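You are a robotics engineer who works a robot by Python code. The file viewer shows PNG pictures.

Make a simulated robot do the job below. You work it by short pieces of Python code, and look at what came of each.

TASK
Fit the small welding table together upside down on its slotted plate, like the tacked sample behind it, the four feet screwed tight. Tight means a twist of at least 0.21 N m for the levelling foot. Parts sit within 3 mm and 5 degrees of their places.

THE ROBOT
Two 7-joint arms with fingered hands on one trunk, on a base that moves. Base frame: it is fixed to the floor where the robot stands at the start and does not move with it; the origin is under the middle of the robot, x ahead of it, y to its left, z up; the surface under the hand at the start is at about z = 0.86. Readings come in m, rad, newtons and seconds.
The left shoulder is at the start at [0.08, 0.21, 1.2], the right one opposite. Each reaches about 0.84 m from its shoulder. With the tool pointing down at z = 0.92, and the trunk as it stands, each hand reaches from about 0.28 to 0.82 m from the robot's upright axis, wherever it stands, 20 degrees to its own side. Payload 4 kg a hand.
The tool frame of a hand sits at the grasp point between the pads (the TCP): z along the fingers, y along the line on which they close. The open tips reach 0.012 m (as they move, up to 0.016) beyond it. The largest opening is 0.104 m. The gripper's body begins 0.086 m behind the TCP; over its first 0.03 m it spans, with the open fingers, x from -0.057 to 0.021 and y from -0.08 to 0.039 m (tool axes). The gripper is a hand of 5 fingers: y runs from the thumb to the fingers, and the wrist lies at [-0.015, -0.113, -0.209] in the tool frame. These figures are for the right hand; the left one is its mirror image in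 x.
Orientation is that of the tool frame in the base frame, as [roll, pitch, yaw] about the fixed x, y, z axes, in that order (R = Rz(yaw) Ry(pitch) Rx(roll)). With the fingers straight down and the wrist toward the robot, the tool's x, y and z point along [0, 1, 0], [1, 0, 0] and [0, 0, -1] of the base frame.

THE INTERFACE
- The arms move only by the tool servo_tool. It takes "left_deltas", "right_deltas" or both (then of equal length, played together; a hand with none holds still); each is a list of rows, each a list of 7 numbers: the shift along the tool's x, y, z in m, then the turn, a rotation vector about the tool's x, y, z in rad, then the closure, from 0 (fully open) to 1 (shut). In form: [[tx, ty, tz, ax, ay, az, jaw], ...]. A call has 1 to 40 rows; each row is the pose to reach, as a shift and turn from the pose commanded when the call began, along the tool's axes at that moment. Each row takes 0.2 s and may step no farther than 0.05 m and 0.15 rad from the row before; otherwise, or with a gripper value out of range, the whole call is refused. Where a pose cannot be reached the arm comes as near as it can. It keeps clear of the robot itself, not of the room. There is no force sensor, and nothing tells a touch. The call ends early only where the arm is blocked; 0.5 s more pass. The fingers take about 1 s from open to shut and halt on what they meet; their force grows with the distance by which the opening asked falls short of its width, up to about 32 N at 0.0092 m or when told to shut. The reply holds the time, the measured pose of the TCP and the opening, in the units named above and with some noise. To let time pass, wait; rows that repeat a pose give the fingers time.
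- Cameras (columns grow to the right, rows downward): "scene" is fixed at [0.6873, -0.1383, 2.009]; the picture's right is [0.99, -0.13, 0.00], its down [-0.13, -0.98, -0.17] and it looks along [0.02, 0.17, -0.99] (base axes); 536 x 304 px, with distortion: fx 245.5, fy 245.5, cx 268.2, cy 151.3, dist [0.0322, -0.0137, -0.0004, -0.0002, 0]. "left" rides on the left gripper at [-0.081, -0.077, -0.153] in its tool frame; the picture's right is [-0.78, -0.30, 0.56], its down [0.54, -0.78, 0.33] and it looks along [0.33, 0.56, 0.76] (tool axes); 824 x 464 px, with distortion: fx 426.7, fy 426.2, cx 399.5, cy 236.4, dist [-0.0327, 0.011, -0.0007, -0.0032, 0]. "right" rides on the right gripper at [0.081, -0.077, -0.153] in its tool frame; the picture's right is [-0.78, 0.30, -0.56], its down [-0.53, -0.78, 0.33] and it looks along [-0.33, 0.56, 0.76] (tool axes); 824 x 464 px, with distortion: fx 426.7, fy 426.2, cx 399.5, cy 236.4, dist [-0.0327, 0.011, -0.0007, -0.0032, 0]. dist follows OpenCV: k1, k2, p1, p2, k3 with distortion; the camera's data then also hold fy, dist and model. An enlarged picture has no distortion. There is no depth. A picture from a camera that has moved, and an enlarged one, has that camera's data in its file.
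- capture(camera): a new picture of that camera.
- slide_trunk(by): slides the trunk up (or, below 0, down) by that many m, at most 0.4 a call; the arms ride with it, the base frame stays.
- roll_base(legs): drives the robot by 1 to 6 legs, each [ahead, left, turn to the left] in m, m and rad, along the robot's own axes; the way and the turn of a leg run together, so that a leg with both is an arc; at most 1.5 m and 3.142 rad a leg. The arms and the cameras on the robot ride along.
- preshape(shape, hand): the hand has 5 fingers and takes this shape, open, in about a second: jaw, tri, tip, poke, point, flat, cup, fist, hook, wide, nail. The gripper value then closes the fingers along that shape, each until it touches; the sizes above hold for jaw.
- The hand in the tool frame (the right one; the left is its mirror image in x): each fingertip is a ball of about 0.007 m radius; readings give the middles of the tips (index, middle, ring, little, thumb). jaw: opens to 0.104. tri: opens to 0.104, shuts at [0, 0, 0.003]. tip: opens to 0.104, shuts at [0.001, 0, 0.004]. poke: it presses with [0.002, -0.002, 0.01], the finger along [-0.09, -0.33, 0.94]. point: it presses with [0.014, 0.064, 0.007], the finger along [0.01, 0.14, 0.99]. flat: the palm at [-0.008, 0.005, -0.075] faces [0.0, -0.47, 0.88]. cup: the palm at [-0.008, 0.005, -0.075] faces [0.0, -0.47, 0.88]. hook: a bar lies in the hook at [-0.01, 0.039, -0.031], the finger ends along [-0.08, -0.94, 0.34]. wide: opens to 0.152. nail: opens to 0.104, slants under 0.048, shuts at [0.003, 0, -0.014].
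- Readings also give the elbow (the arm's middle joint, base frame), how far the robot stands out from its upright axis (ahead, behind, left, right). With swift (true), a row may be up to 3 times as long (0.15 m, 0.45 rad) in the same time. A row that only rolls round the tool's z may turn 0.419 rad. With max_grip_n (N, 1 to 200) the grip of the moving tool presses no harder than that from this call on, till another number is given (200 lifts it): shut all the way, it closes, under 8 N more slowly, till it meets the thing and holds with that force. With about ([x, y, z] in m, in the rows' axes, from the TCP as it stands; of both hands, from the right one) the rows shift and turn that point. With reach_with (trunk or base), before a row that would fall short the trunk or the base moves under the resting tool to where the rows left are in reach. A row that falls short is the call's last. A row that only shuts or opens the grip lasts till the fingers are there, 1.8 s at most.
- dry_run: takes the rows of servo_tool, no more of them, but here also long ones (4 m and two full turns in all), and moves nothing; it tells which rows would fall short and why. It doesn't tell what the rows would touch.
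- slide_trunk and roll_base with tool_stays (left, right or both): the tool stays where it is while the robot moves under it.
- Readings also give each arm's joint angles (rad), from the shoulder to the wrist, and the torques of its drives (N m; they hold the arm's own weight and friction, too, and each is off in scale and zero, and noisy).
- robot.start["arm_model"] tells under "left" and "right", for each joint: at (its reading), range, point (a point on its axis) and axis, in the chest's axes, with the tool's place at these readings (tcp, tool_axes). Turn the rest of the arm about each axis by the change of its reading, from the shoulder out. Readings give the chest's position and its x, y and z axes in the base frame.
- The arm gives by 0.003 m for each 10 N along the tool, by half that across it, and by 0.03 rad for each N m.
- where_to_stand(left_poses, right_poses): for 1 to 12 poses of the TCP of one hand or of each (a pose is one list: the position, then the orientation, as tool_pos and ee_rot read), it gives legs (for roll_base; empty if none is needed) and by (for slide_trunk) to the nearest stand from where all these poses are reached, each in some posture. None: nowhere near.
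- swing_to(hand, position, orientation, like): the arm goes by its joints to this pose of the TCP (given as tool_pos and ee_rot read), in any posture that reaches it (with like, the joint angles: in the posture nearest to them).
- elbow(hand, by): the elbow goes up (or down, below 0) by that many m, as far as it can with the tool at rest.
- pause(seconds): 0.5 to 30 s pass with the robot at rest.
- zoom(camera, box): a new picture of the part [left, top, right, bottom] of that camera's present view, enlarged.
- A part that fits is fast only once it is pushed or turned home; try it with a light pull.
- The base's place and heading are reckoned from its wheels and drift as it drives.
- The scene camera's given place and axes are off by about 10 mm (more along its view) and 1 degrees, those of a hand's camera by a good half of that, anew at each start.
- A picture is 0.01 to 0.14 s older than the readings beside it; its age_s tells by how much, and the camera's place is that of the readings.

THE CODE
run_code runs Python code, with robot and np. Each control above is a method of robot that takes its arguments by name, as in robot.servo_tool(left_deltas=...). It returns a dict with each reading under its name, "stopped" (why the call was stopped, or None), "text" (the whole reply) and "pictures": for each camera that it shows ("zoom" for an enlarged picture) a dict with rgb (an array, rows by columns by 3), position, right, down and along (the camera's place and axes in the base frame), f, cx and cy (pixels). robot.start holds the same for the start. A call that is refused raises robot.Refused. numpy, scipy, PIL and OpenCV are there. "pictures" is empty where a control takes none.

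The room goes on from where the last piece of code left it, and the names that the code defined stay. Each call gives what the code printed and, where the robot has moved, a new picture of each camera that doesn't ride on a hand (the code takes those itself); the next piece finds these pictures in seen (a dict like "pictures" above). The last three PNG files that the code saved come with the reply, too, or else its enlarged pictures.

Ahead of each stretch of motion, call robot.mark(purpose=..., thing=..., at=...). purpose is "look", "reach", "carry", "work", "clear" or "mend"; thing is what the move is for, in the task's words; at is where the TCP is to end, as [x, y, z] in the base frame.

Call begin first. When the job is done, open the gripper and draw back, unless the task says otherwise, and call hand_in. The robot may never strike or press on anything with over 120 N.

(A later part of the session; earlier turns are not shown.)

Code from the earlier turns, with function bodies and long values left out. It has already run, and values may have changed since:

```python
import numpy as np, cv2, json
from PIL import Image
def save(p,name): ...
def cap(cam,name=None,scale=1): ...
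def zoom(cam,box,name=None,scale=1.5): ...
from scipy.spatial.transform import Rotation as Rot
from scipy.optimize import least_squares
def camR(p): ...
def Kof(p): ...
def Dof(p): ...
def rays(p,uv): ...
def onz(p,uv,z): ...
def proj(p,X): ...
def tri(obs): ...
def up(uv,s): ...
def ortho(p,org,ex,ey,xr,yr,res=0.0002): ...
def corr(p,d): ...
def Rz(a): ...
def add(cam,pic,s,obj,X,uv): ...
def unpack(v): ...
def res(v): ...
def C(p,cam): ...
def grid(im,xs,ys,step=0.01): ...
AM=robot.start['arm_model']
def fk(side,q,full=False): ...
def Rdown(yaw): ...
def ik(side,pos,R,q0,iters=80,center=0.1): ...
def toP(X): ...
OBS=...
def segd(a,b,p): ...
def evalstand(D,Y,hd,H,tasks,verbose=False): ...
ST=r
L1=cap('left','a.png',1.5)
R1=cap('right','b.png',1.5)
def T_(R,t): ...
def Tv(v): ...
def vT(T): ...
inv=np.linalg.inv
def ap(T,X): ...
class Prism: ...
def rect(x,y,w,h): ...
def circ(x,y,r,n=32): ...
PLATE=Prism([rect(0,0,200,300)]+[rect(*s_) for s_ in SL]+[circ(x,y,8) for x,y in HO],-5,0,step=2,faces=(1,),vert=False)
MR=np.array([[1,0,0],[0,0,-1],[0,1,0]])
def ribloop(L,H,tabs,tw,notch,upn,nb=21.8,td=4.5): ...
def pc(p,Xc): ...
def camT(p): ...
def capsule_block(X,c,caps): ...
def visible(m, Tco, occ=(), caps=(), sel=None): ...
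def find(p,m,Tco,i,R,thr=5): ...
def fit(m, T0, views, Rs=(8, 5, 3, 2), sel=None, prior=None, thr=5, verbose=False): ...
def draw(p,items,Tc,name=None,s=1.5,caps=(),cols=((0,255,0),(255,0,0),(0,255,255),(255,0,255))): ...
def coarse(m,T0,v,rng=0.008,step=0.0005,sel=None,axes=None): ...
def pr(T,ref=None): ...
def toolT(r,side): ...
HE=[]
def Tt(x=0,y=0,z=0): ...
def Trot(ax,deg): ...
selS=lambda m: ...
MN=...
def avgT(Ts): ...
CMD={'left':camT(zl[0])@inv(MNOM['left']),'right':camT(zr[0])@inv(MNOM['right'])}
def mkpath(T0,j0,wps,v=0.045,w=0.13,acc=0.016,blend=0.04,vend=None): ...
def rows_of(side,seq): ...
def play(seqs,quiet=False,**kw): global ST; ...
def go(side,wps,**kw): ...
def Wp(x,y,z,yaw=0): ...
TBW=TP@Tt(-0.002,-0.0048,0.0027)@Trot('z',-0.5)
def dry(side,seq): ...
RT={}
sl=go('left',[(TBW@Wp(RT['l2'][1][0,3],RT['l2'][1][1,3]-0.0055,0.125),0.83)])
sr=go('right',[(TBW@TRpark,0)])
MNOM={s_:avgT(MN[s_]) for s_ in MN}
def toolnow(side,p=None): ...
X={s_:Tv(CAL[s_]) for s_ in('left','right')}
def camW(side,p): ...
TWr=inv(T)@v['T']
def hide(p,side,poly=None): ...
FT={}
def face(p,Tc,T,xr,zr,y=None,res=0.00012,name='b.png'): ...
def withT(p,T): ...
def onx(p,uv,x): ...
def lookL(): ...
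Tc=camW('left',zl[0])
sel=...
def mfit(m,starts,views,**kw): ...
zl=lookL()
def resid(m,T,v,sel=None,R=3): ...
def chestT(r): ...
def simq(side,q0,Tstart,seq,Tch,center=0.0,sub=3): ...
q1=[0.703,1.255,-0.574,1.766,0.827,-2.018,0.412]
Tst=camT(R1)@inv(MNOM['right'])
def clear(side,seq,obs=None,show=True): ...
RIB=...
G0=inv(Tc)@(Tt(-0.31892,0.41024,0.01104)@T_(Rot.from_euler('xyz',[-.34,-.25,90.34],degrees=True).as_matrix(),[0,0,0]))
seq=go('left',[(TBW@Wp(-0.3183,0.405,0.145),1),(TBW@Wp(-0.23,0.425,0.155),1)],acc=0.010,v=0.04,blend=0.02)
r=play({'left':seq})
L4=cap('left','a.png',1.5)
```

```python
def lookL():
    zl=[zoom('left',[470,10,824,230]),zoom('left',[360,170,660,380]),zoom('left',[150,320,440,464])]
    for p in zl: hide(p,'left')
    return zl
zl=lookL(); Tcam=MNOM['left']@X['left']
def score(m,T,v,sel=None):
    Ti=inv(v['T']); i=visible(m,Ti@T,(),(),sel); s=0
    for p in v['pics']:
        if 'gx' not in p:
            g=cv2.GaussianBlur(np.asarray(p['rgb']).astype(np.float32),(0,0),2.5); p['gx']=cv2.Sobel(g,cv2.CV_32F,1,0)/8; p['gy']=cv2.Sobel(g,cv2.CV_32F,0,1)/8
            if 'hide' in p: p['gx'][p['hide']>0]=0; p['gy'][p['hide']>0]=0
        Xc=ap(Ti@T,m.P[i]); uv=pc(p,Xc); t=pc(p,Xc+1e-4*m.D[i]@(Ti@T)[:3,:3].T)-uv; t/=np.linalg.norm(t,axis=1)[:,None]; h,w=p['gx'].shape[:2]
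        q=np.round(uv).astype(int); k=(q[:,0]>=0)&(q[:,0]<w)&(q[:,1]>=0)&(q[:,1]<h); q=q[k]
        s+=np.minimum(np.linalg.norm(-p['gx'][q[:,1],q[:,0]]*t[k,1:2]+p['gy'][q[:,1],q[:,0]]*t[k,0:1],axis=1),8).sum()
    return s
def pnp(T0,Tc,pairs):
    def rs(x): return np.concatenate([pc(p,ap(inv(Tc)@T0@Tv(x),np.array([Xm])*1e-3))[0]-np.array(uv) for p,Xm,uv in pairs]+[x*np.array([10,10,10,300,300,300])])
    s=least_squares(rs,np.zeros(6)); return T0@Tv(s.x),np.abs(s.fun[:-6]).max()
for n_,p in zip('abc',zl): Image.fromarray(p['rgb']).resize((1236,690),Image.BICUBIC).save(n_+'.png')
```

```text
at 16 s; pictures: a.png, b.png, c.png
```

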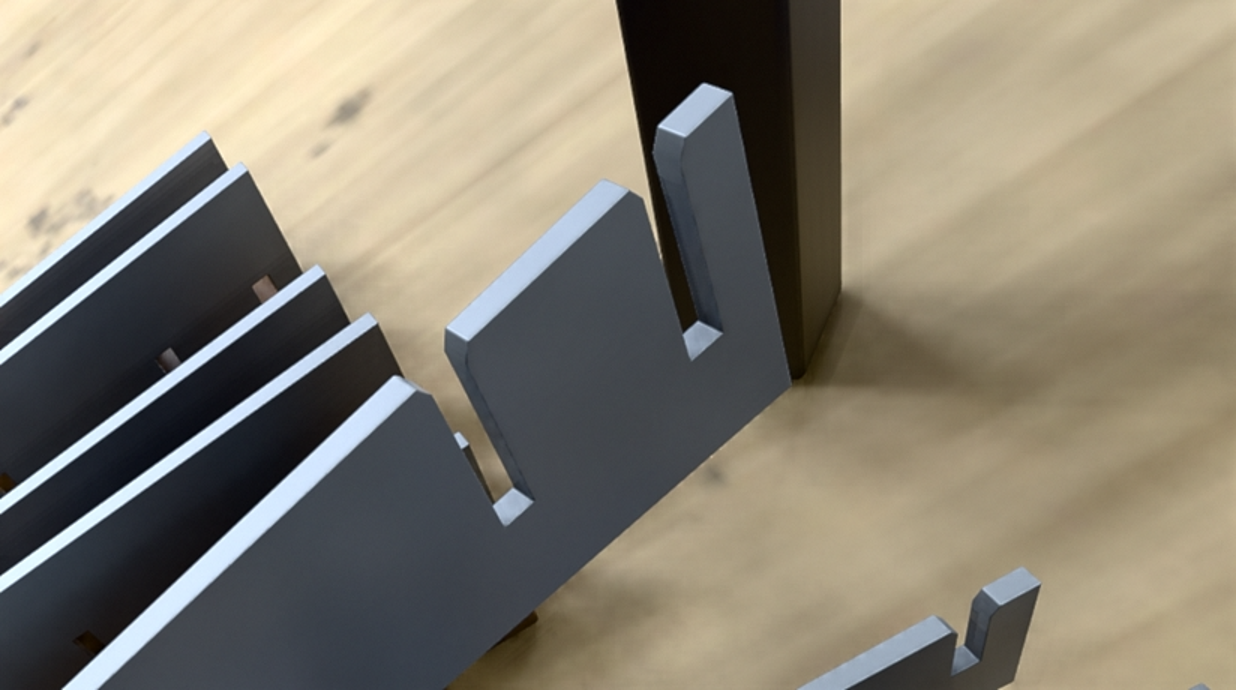

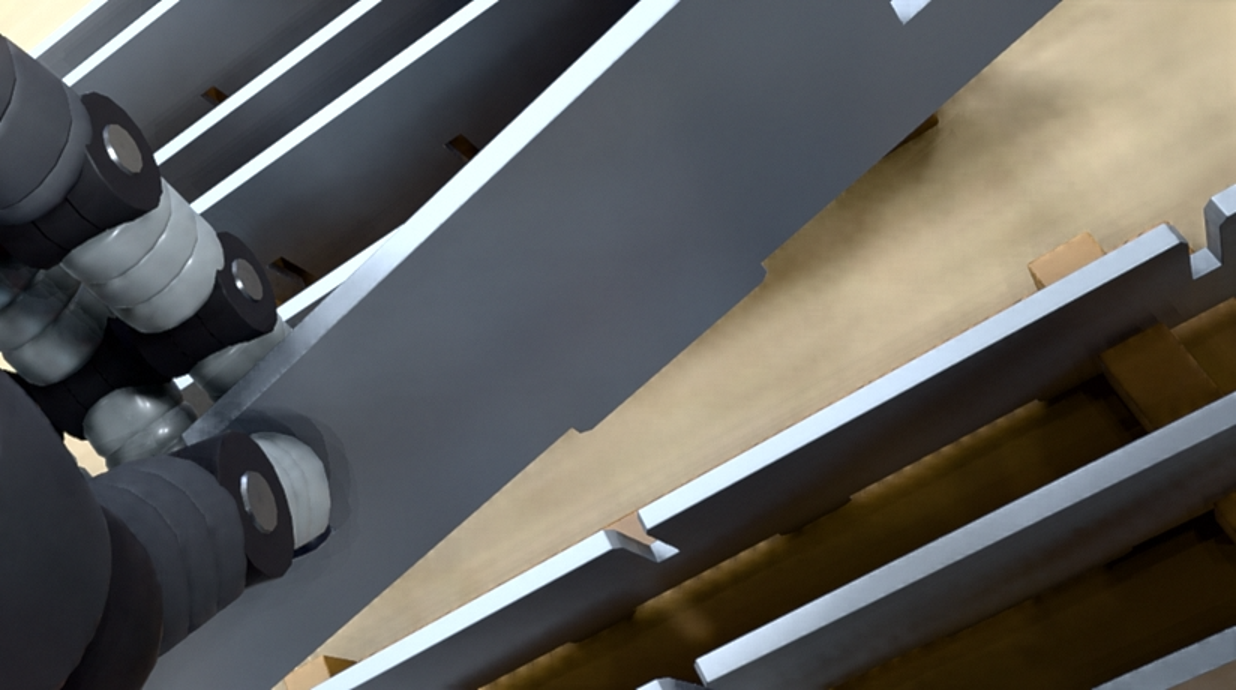

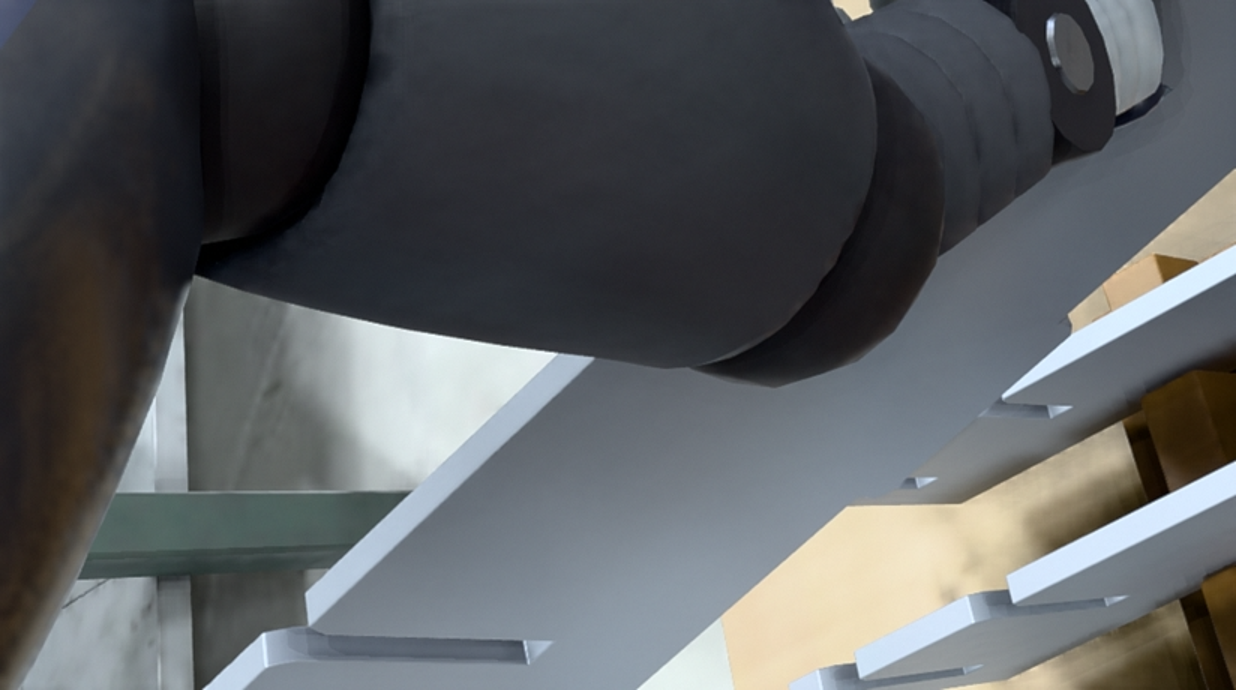

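```python
G,e=pnp(Tcam@G0,Tcam,[(zl[0],(-145,2,56),up((732,94),1.5)),(zl[0],(-145,2,0),up((791,386),1.5)),(zl[0],(-107.5,2,21.5),up((533,503),1.5)),(zl[1],(-34,2,0),up((572,429),1.5)),(zl[2],(102.5,2,21.5),up((553,642),1.5))])
print(pr(G),e)
G,info=fit(RIB['lo'],G,[dict(pics=zl,T=Tcam)],Rs=(5,3,2,2)); print(pr(G),info)
resid(RIB['lo'],G,dict(pics=zl,T=Tcam))
zs=zoom('scene',[228,25,370,105],'d.png',2.3)
```

```text
mm [ 3.26 -4.43 43.5 ] deg [-174.46    0.35  -11.53] 0.9984873834656014
mm [ 3.03 -4.29 43.7 ] deg [-174.57    0.28  -11.54] {'n': 644, 'inl': 617, 'sg': np.float64(0.31), 'sd': array([0.2 , 0.22, 0.16, 0.01, 0.01, 0.02])}
at 16 s; pictures: b.png, c.png, d.png
```

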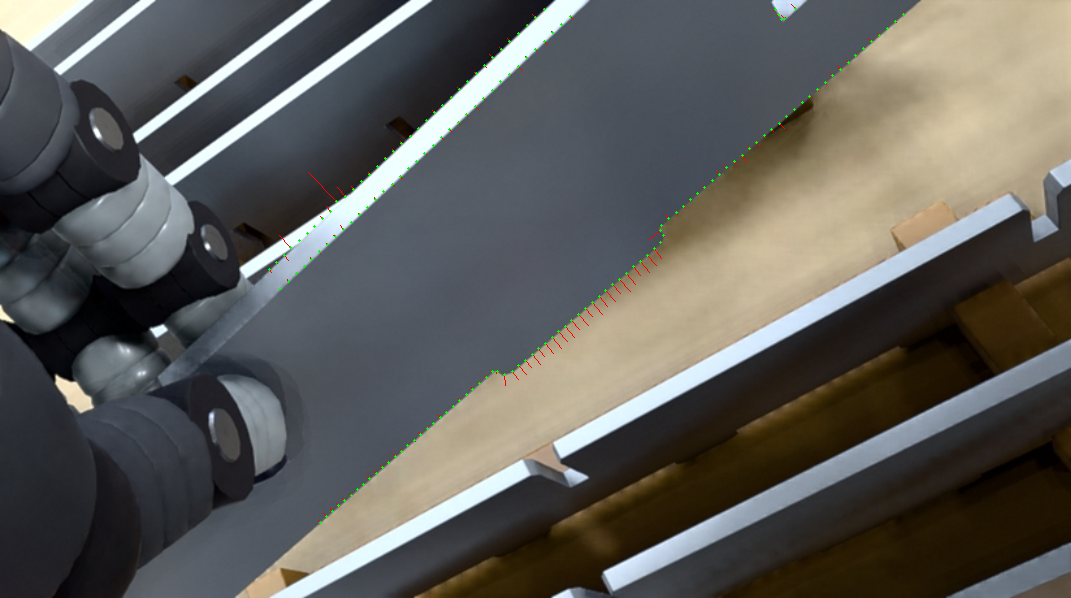

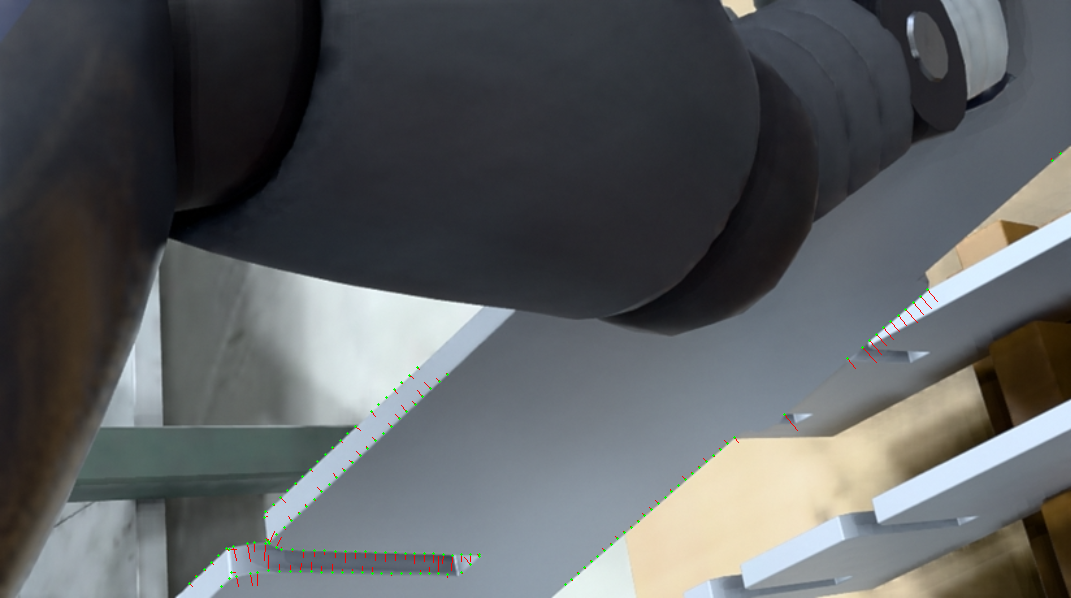

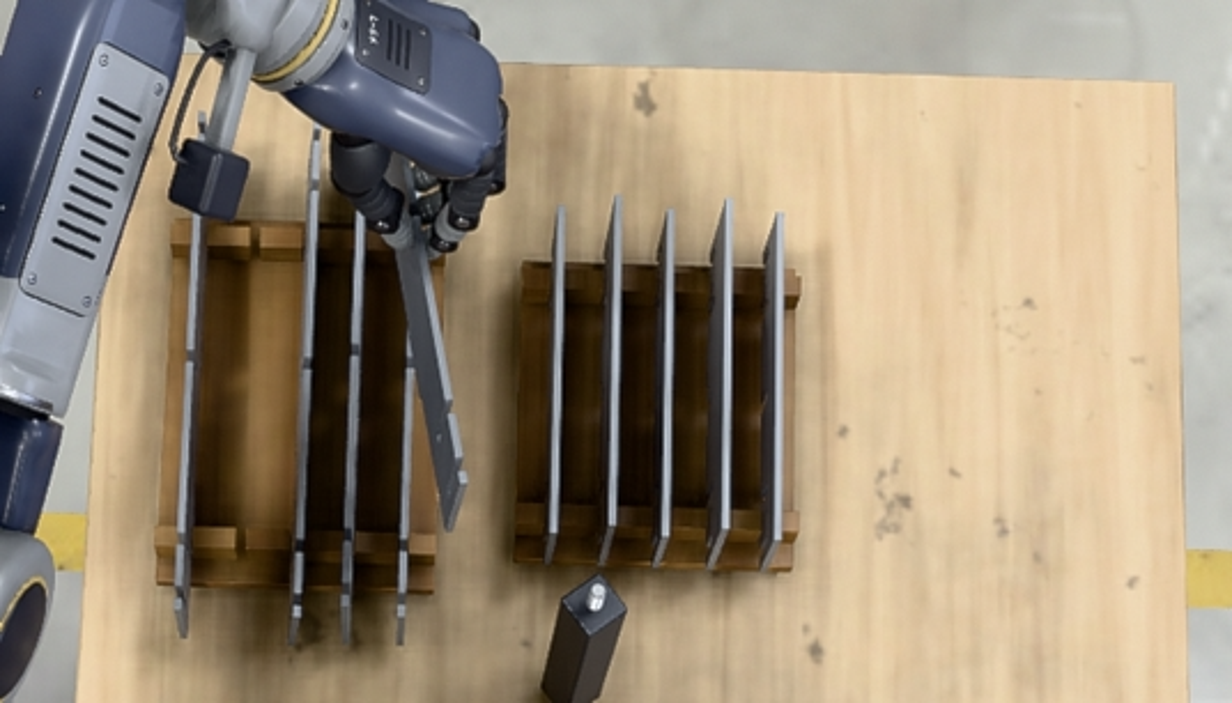

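```python
TD=4.4
RIB=dict(li=Prism([ribloop(290,44,[-80,-25,25,80],16,[-135,-105,0,105,135],True,21.5,TD)],-1.95,1.95,MR),
 lo=Prism([ribloop(290,56,[-52,52],36,[-135,-105,0,105,135],True,21.5,TD)],-1.95,1.95,MR),
 ci=Prism([ribloop(190,44,[-70,70],14,[-85,-55,0,55,85],False,22.5,TD)],-1.95,1.95,MR),
 co=Prism([ribloop(190,56,[-27.5,27.5],26,[-85,-55,0,55,85],False,22.5,TD)],-1.95,1.95,MR))
def Rb(x,y,z,yaw=90): return Tt(x,y,z)@Trot('z',yaw)
def viaG(T): return (TBW@T@inv(G),1)
seq=go('left',[viaG(Rb(-0.045,0.445,0.105)),viaG(Rb(-0.045,0.14,0.09)),viaG(Rb(-0.085,0.0,0.06)),viaG(Rb(-0.085,0,0.018))],acc=0.012,vend=0.007,blend=0.05)
clear('left',seq)
r=play({'left':seq}); print(r['left_fingertips'])
L5=cap('left','a.png',1.5); R5=cap('right','b.png',1.5); MN['left'].append(inv(toolT(r,'left'))@camT(L5)); print(pr(toolnow('left',L5),CMD['left']))
```

```text
rows 21 min clear 0.080 at 20 min margin 0.33 end q [ 0.26  0.05 -0.98  1.6  -0.37 -1.    0.61] elbow [-0.439  0.23   0.222]
t 21.0 left rows 21 err mm [-0.34 -0.38  1.13] deg [ 0.25 -0.06 -0.07] open 0.0 elbowW [-0.442  0.23   0.222] q [0.225, 0.038, -0.944, 1.609, -0.382, -1.005, 0.618] chest 1.3897
[[-0.0047, 0.0065, 0.004], [0.012, 0.0042, 0.0027], [0.027, 0.0036, 0.0005], [0.0416, 0.0018, -0.0119], [0.0019, -0.0068, 0.0022]]
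mm [-0.03 -0.59  1.36] deg [ 0.24  0.04 -0.05]
at 21 s; pictures: scene, a.png, b.png
```

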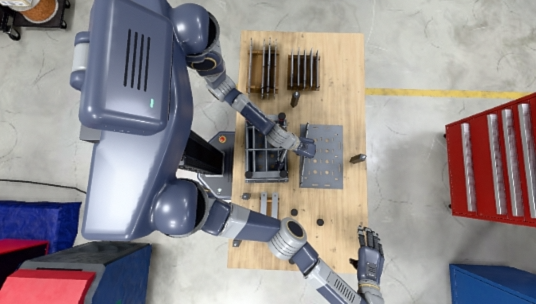

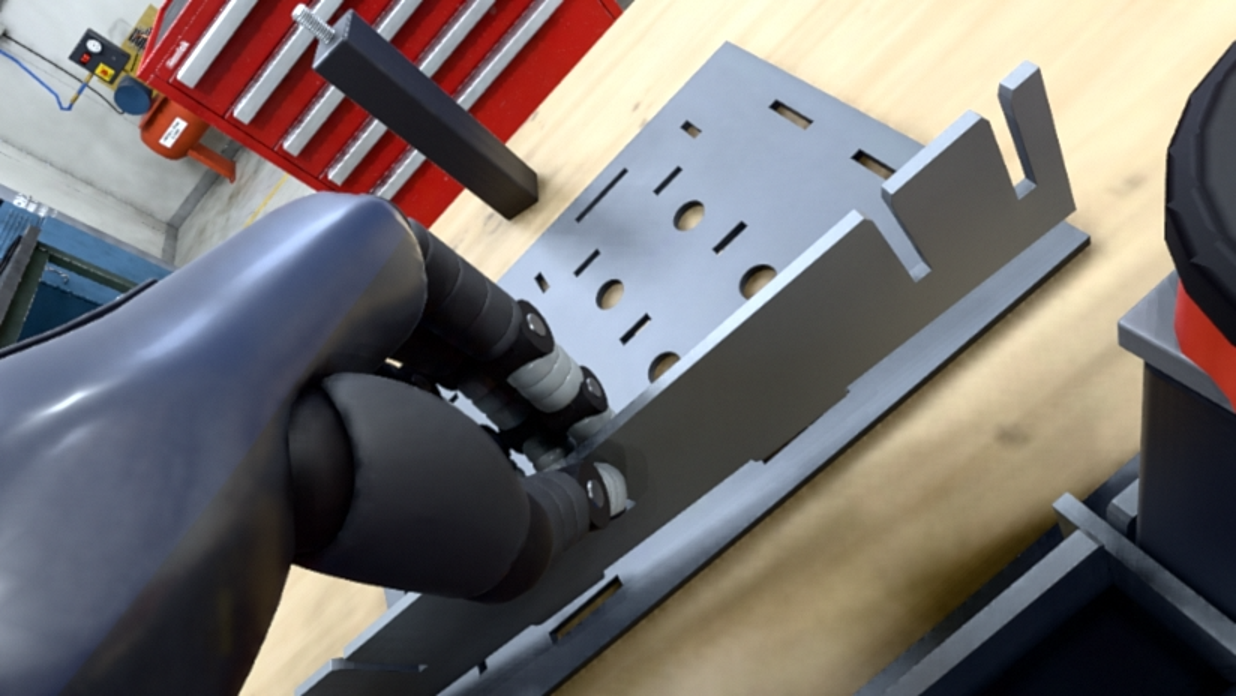

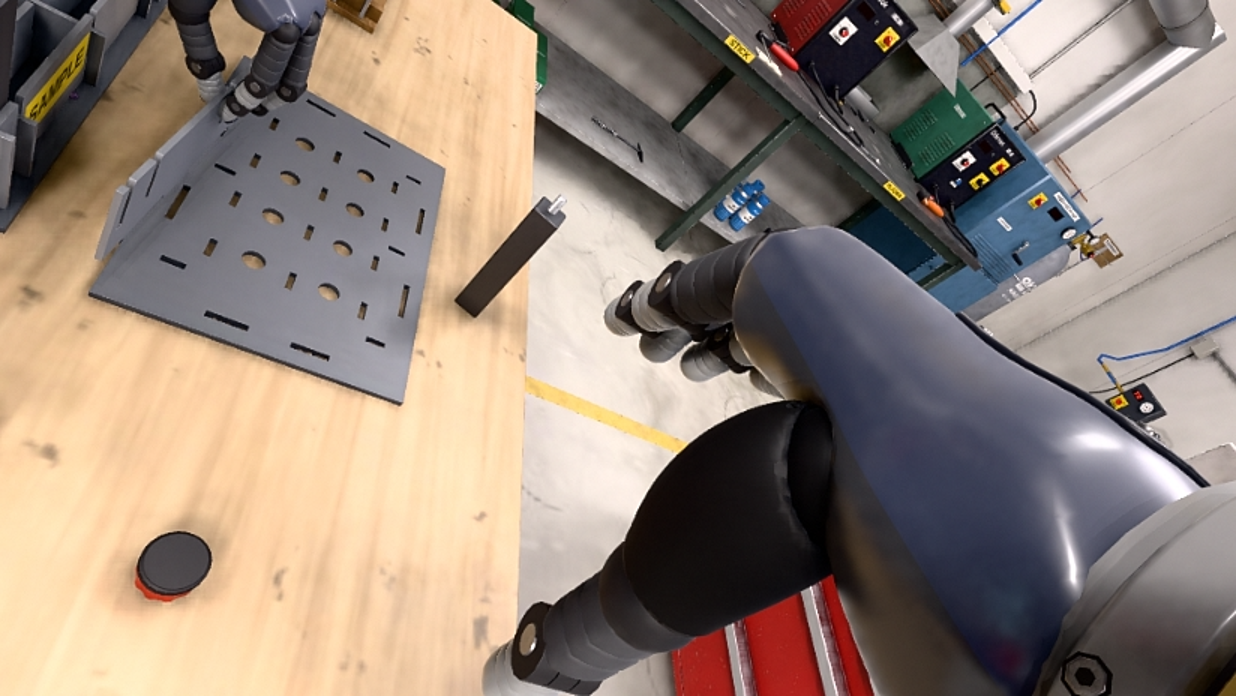

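```python
import itertools
def lookL():
    zl=[zoom('left',[470,10,824,230]),zoom('left',[360,170,660,380]),zoom('left',[150,320,440,464])]
    for p in zl: hide(p,'left')
    return zl
def inhand(m,G,zl,Tcam,piv=None,sel=None,yaws=np.arange(-4,4.1,0.5),rolls=np.arange(-4,4.1,1.),pitches=(-1,0,1),top=4):
    v=dict(pics=zl,T=Tcam); piv=ap(inv(G),[0,0,0.003]); c=[]
    for a,b,d in itertools.product(yaws,rolls,pitches):
        T=G@Tt(*piv)@T_(Rot.from_euler('xyz',[b,d,a],degrees=True).as_matrix(),[0,0,0])@Tt(*-piv); c.append((score(m,T,v,sel),T))
    c.sort(key=lambda a:-a[0])
    return mfit(m,[G]+[T for _,T in c[:top]],[v],Rs=(14,10,6,4,3,2,2),sel=sel)
zl=lookL()
G1,info=inhand(RIB['lo'],G,zl,Tcam); print('in hand',pr(G1),info)
Tc=camW('left',zl[0])
v=dict(pics=zl,T=Tc,occ=[(RIB['lo'],Tc@inv(Tcam)@G1)]); T=coarse(PLATE,np.eye(4),v,0.005,0.0005); T,info=fit(PLATE,T,[v],Rs=(8,6,4,3,2,2)); print('plate by left',pr(T),info)
HE.append(('left',camT(zl[0]),inv(Tc)@T)); TWl=inv(T)@Tc; TR=TWl@inv(Tcam)@G1; print('rib',pr(TR))
draw(zl[1],[(RIB['lo'],TR),(PLATE,np.eye(4))],TWl,'a.png')
zr=[zoom('right',[40,25,320,160]),zoom('right',[40,140,320,280])]
v=dict(pics=zr,T=TWr,occ=[(RIB['lo'],TR)]); T,info=fit(PLATE,np.eye(4),[v],Rs=(8,6,4,3,2,2)); print('plate by right',pr(T),info); TWr=inv(T)@TWr
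z1=zoom('right',[50,95,190,185]); draw(z1,[(RIB['lo'],TR),(PLATE,np.eye(4))],TWr,'b.png')
z2=zoom('right',[90,0,230,90],'c.png')
```

```text
in hand mm [ 2.77 -4.52 44.62] deg [-174.     -3.69   -5.98] {'n': 688, 'inl': 662, 'sg': np.float64(0.27), 'sd': array([0.16, 0.14, 0.1 , 0.01, 0.01, 0.02])}
plate by left mm [0.27 0.1  1.21] deg [ 0.27  0.23 -0.06] {'n': 587, 'inl': 586, 'sg': np.float64(0.23), 'sd': array([0.21, 0.19, 0.1 , 0.02, 0.01, 0.03])}
rib mm [-86.15  -0.18  14.1 ] deg [ 0.54  3.61 84.21]
plate by right mm [-0.98  0.07  0.5 ] deg [-0.06 -0.   -0.  ] {'n': 1605, 'inl': 1597, 'sg': np.float64(0.2), 'sd': array([0.06, 0.11, 0.04, 0.  , 0.02, 0.02])}
at 21 s; pictures: a.png, b.png, c.png
```

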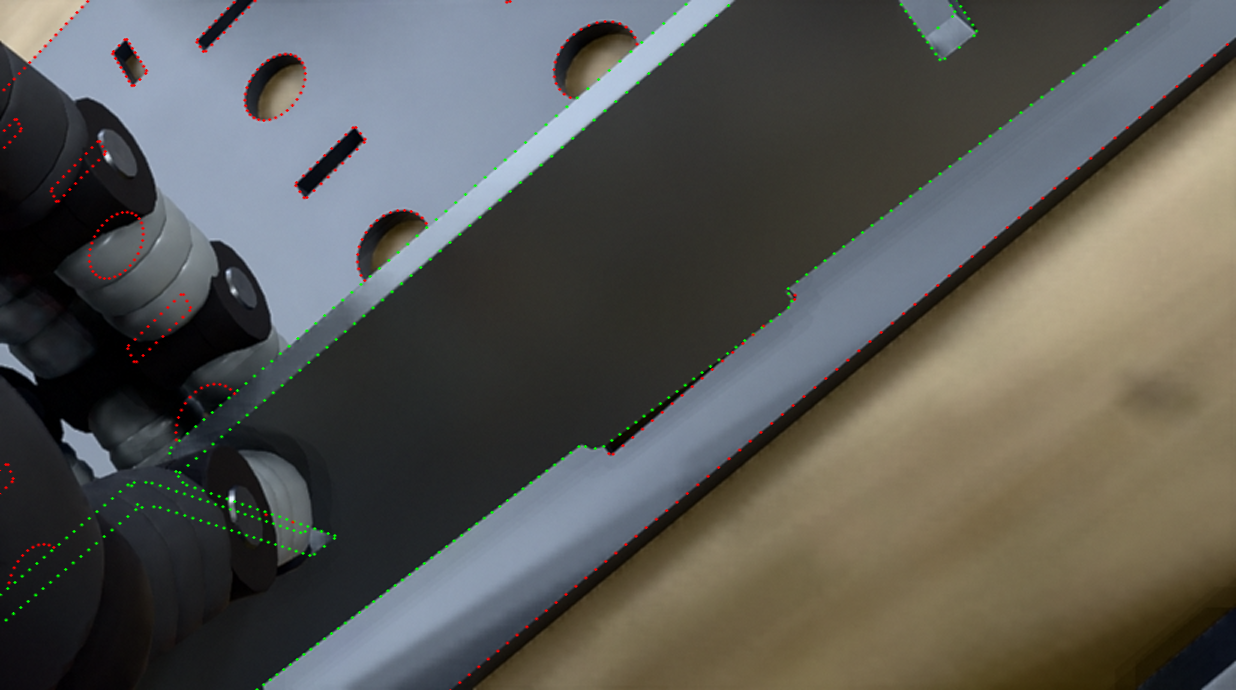

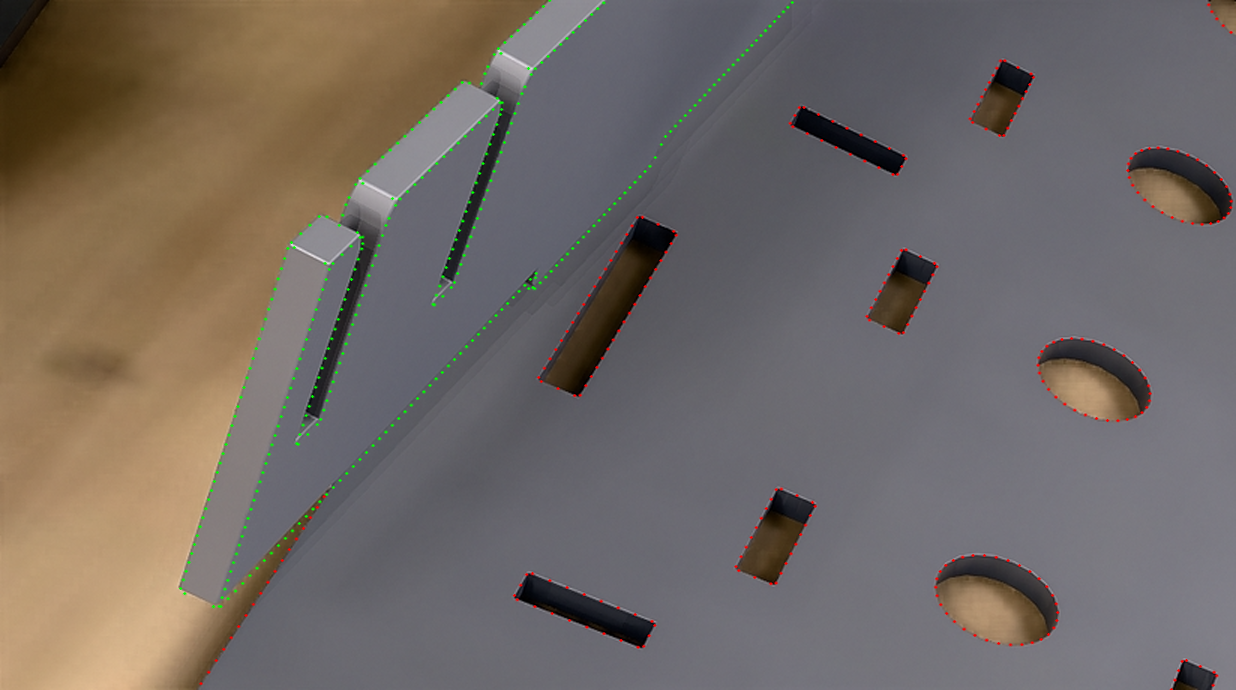

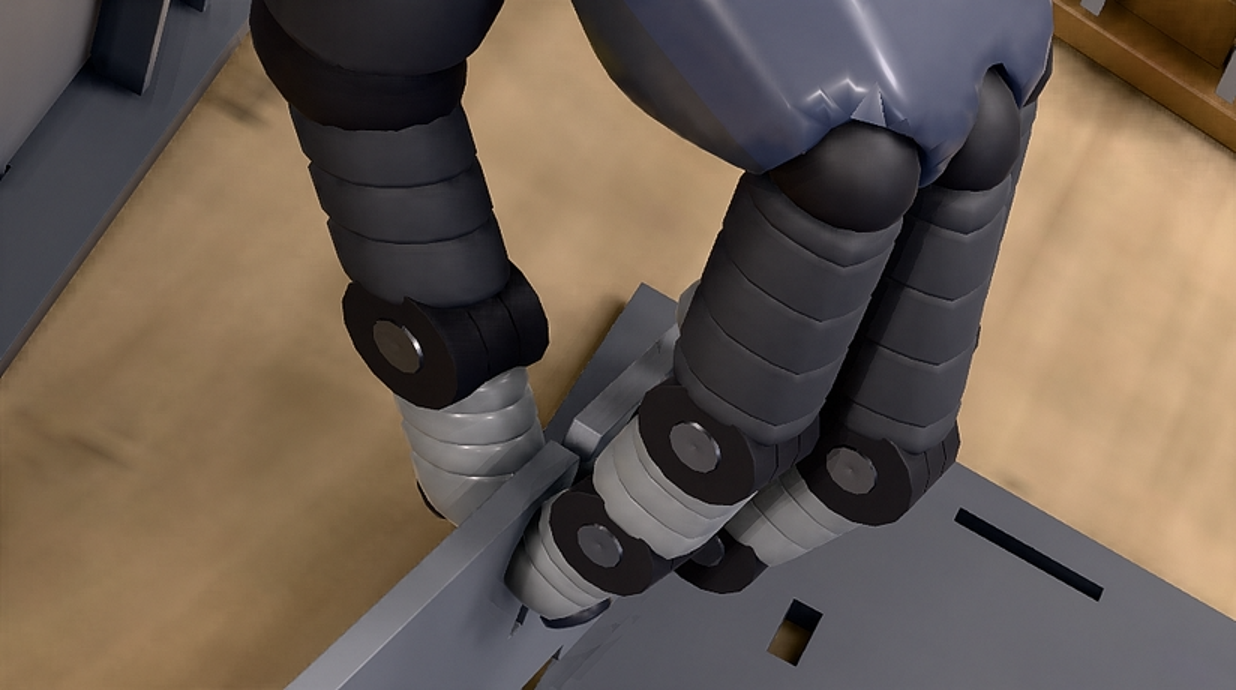

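```python
LOG=[]
def measure(ty,Gprev,occ=(),quick=False,pic=None,psel=None):
    global G,TR,TWl,zl,Tcam
    zl=lookL(); Tcam=MNOM['left']@X['left']; m=RIB[ty]
    Tc=camW('left',zl[0]); occT=[(o,Tcam@inv(Tc)@To) for o,To in occ]
    v=dict(pics=zl,T=Tcam,occ=occT)
    G,info=fit(m,Gprev,[v],Rs=(10,6,4,3,2,2))
    if info['inl']<0.88*info['n'] or info['sg']>0.4 or info['n']<250: G,info=inhand(m,Gprev,zl,Tcam)
    v=dict(pics=zl,T=Tc,occ=[(m,Tc@inv(Tcam)@G)]+list(occ)); T=coarse(PLATE,TPW,v,0.004,0.0005,sel=psel); T,i2=fit(PLATE,T,[v],Rs=(6,4,3,2,2),sel=psel)
    TWl=TPW@inv(T)@Tc; TR=TWl@inv(Tcam)@G
    LOG.append(dict(side='left',cmd=CMD['left'].copy(),nom=camT(zl[0]),tool=toolT(ST,'left'),TW=TWl.copy()))
    print('in hand',pr(G),info['n'],info['inl'],info['sg']); print('plate',pr(T),i2['n'],i2['inl'],i2['sg']); print('RIB',pr(TR))
    if pic: draw(zl[1],[(m,TR),(PLATE,TPW)]+list(occ),TWl,pic)
TPW=np.eye(4)
def rel(TRd,side='left'): return CMD[side]@G@inv(TR)@TRd@inv(G)
measure('lo',G1)
seq=go('left',[(rel(Rb(-0.085,0,0.0080)),1)],acc=0.008,vend=0.005)
r=play({'left':seq}); print(r['left_fingertips'])
measure('lo',G,pic='a.png')
```

```text
in hand mm [ 2.78 -4.52 44.62] deg [-174.     -3.69   -5.98] 689 662 0.27
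plate mm [0.26 0.1  1.22] deg [ 0.27  0.23 -0.06] 587 586 0.23
RIB mm [-86.15  -0.18  14.1 ] deg [ 0.54  3.61 84.21]
t 22.3 left rows 5 err mm [-0.82 -0.56  0.14] deg [ 0.25 -0.08  0.35] open 0.0 elbowW [-0.414  0.237  0.224] q [0.188, 0.126, -1.061, 1.546, -0.482, -1.133, 0.852] chest 1.3894
[[-0.0046, 0.0051, 0.0036], [0.0124, 0.0026, 0.0036], [0.0278, 0.0029, -0.0004], [0.0416, 0.0018, -0.0119], [0.0011, -0.0077, 0.0022]]
in hand mm [ 3.   -4.56 44.59] deg [-174.65   -3.05   -7.96] 671 643 0.25
plate mm [-0.51 -0.45  1.19] deg [ 0.45  0.26 -0.01] 518 516 0.22
RIB mm [-86.24   0.83   9.1 ] deg [-0.74 -0.23 91.62]
at 22 s; pictures: scene, a.png
```

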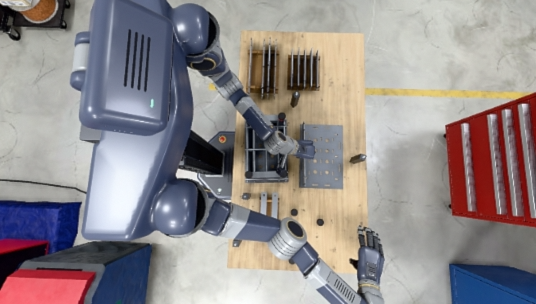

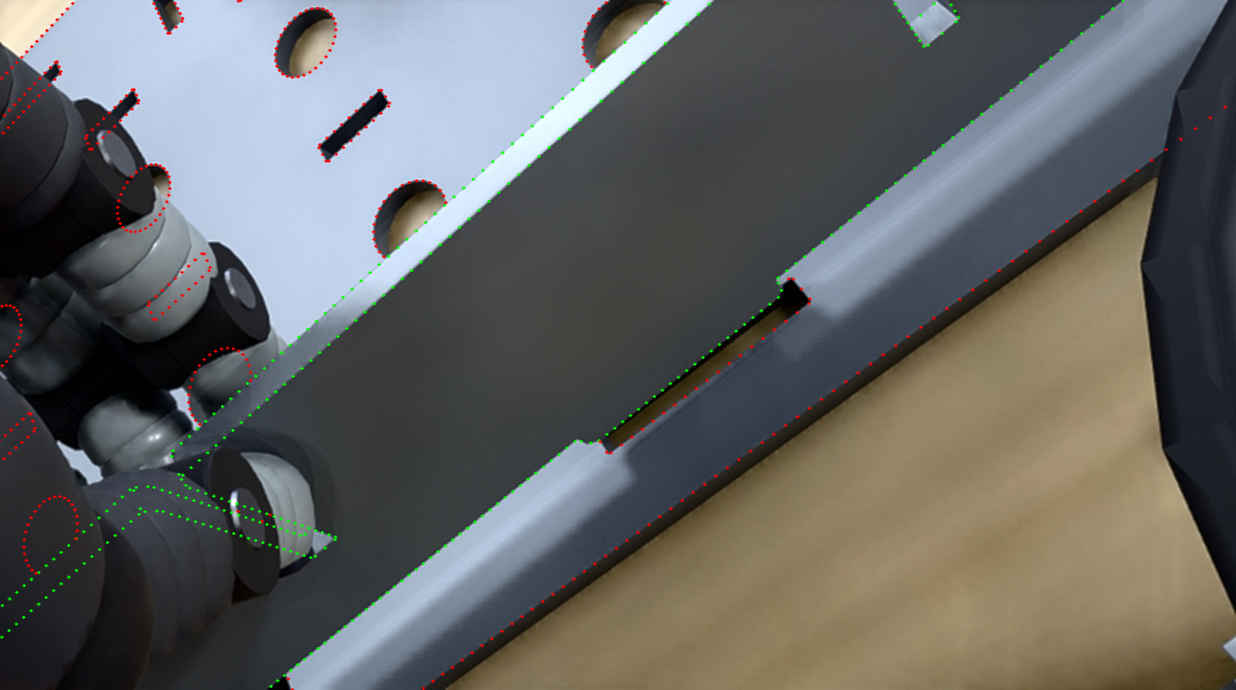

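```python
for i in range(2):
    r=robot.pause(seconds=0.6); ST=r; print(r['time'],r['left_fingertips'])
    measure('lo',G)
```

```text
22.9 [[-0.0046, 0.0051, 0.0036], [0.0081, 0.0038, 0.0033], [0.0275, 0.0033, 0.0005], [0.0416, 0.0018, -0.0119], [0.0011, -0.0077, 0.0022]]
in hand mm [ 2.24 -4.61 44.66] deg [-174.58   -3.57   -7.85] 669 648 0.24
plate mm [-0.6  -0.62  1.74] deg [0.26 0.26 0.03] 511 504 0.22
RIB mm [-86.2    0.25   8.61] deg [-0.66  0.1  91.34]
23.5 [[-0.0045, 0.0058, 0.0038], [0.0099, 0.0039, 0.0031], [0.0275, 0.0033, 0.0005], [0.0416, 0.0018, -0.0119], [0.0015, -0.0074, 0.002]]
in hand mm [ 2.35 -4.52 44.71] deg [-174.44   -3.81   -7.75] 671 640 0.24
plate mm [-0.56 -0.55  1.72] deg [0.25 0.27 0.03] 508 501 0.21
RIB mm [-86.17   0.35   8.55] deg [-0.52  0.31 91.22]
at 23 s; pictures: scene, 098_zoom.png, 099_zoom.png, 100_zoom.png
```

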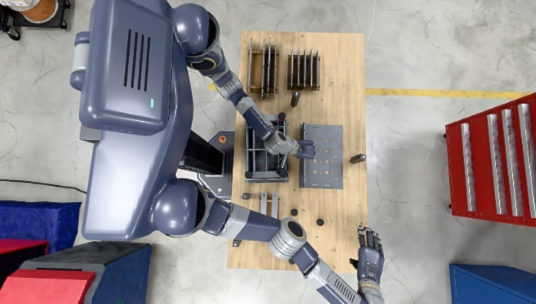

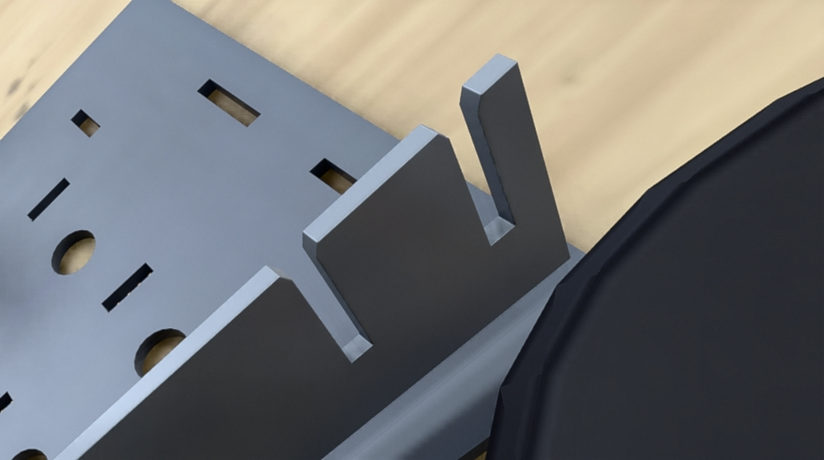

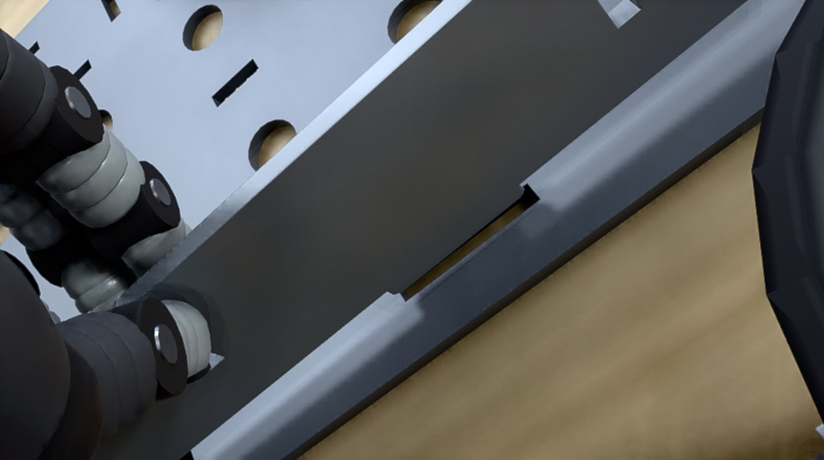

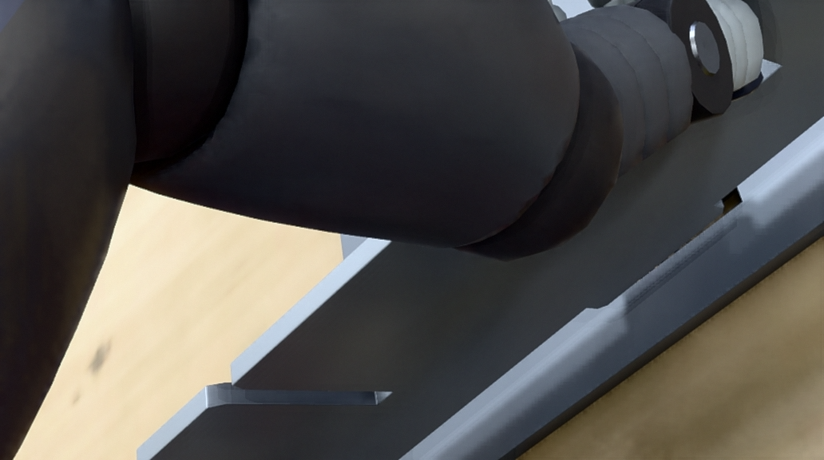

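```python
seq=go('left',[(rel(Rb(-0.085,0,0.0058)),1)],acc=0.003)
seq+=[seq[-1]]
r=play({'left':seq}); print(r['left_fingertips'])
measure('lo',G,pic='a.png')
```

```text
t 24.5 left rows 4 err mm [-0.66 -0.08 -0.08] deg [-0.22  0.01 -0.1 ] open 0.0 elbowW [-0.413  0.239  0.225] q [0.188, 0.133, -1.059, 1.536, -0.471, -1.121, 0.838] chest 1.3894
[[-0.0045, 0.0058, 0.0038], [0.0131, 0.0032, 0.0034], [0.0273, 0.0023, -0.0001], [0.0416, 0.0018, -0.0119], [0.0016, -0.0076, 0.0021]]
in hand mm [ 3.03 -4.45 44.62] deg [-175.24   -2.65  -10.01] 653 631 0.25
plate mm [ 0.28 -1.61  2.12] deg [ 0.2   0.3  -0.05] 496 488 0.21
RIB mm [-84.08   0.57   6.07] deg [-1.38 -0.91 92.76]
at 24 s; pictures: scene, a.png
```

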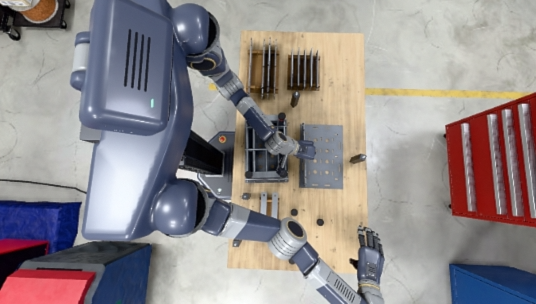

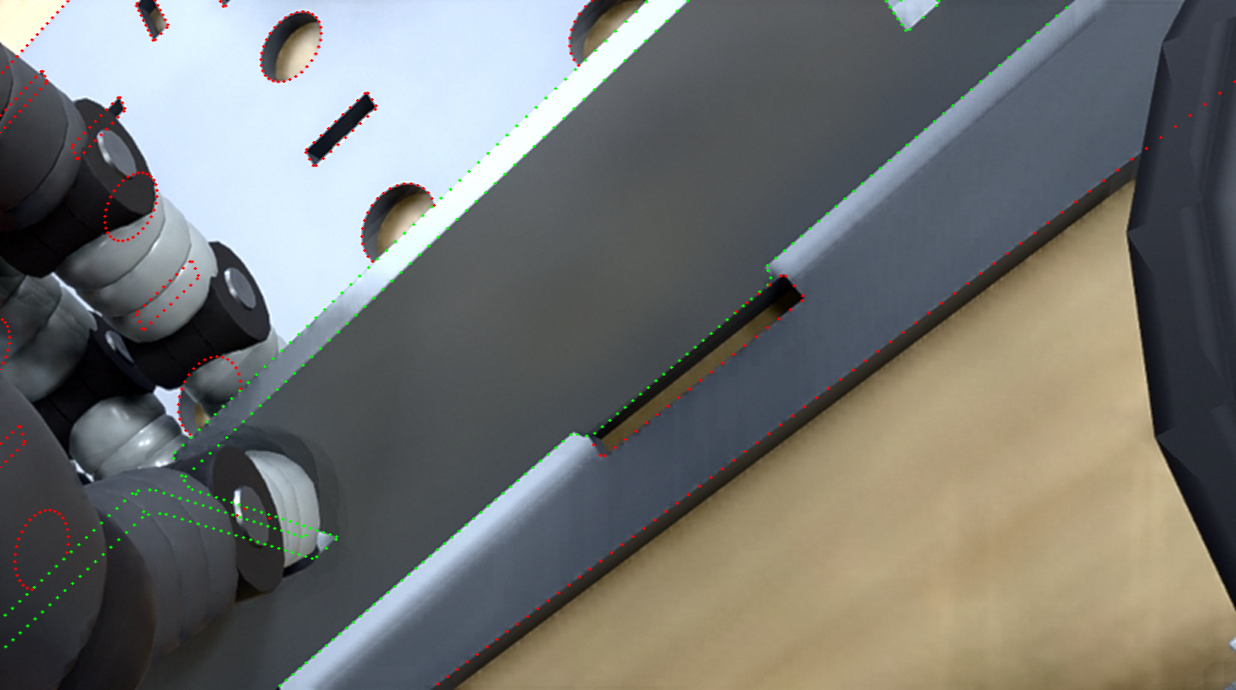

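```python
def meas_hand(ty):
    global G,zl
    zl=lookL(); Gp=G; G,info=fit(RIB[ty],G,[dict(pics=zl,T=Tcam)],Rs=(10,6,4,3,2,2))
    if info['inl']<0.88*info['n'] or info['sg']>0.4 or info['n']<250: G,info=inhand(RIB[ty],Gp,zl,Tcam)
    print('in hand',pr(G),info['n'],info['inl'],info['sg'])
r=play({'left':[(CMD['left'],1)]*3},max_grip_n=16); print(r['left_fingertips']); meas_hand('lo')
for i in range(3):
    r=robot.pause(seconds=0.5); ST=r; print(r['time'],r['left_fingertips']); meas_hand('lo')
Image.fromarray(zl[1]['rgb']).save('a.png')
```

```text
t 25.5 left rows 3 err mm [-0.63 -0.3   0.  ] deg [-0.1   0.02 -0.16] open 0.0 elbowW [-0.413  0.239  0.225] q [0.188, 0.133, -1.059, 1.536, -0.471, -1.122, 0.84] chest 1.3894
[[-0.0076, 0.0044, 0.0024], [0.0104, 0.0035, 0.0031], [0.0275, 0.0019, 0.0004], [0.0416, 0.0018, -0.0119], [0.0019, -0.0103, 0.0029]]
in hand mm [ 3.44 -4.54 45.46] deg [-176.49   -4.03  -11.49] 608 594 0.25
26.0 [[-0.0053, 0.0056, 0.0031], [0.0102, 0.0043, 0.0026], [0.0276, 0.0026, 0.0022], [0.0416, 0.0018, -0.0119], [0.0019, -0.0103, 0.0029]]
in hand mm [ 2.15 -5.91 46.23] deg [-174.69   -5.69   -6.29] 677 639 0.28
26.5 [[-0.0056, 0.0052, 0.0033], [0.0102, 0.0043, 0.0026], [0.0276, 0.0026, 0.0022], [0.0416, 0.0018, -0.0119], [0.0019, -0.0103, 0.0029]]
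in hand mm [ 1.93 -5.62 46.09] deg [-174.9    -5.73   -6.58] 671 628 0.28
27.0 [[-0.0056, 0.0052, 0.0033], [0.0102, 0.0043, 0.0026], [0.0276, 0.0026, 0.0022], [0.0416, 0.0018, -0.0119], [0.0019, -0.0103, 0.0029]]
in hand mm [ 1.92 -5.53 46.08] deg [-175.06   -5.7    -6.65] 676 637 0.28
at 27 s; pictures: scene, a.png
```

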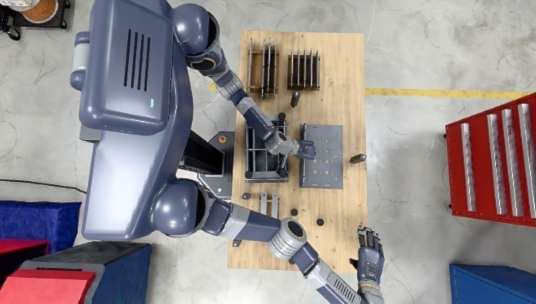

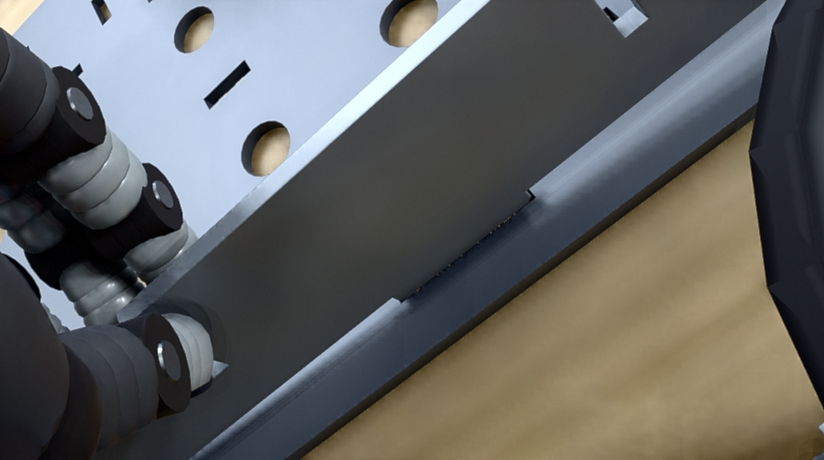

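```python
measure('lo',G,pic='a.png')
for yy in(-70,-34,34,70): print(yy,ap(TR,np.array([yy,0,-TD])*1e-3)*1e3)
z1=zoom('right',[50,95,190,185]); draw(z1,[(RIB['lo'],TR),(PLATE,np.eye(4))],TWr,'b.png');
Image.fromarray(zl[2]['rgb']).resize((1236,690),Image.BICUBIC).save('c.png')
```

```text
in hand mm [ 1.92 -5.53 46.07] deg [-175.07   -5.7    -6.65] 674 637 0.28
plate mm [ 0.43 -1.74  1.99] deg [ 0.22  0.3  -0.06] 536 525 0.22
RIB mm [-85.48  -0.15   4.42] deg [-0.95  1.77 89.17]
-70 [-86.4185 -70.2434   2.1868]
-34 [-85.8998 -34.2644   1.0741]
34 [-84.9202  33.6961  -1.0278]
70 [-84.4015  69.6751  -2.1405]
at 27 s; pictures: a.png, b.png, c.png
```

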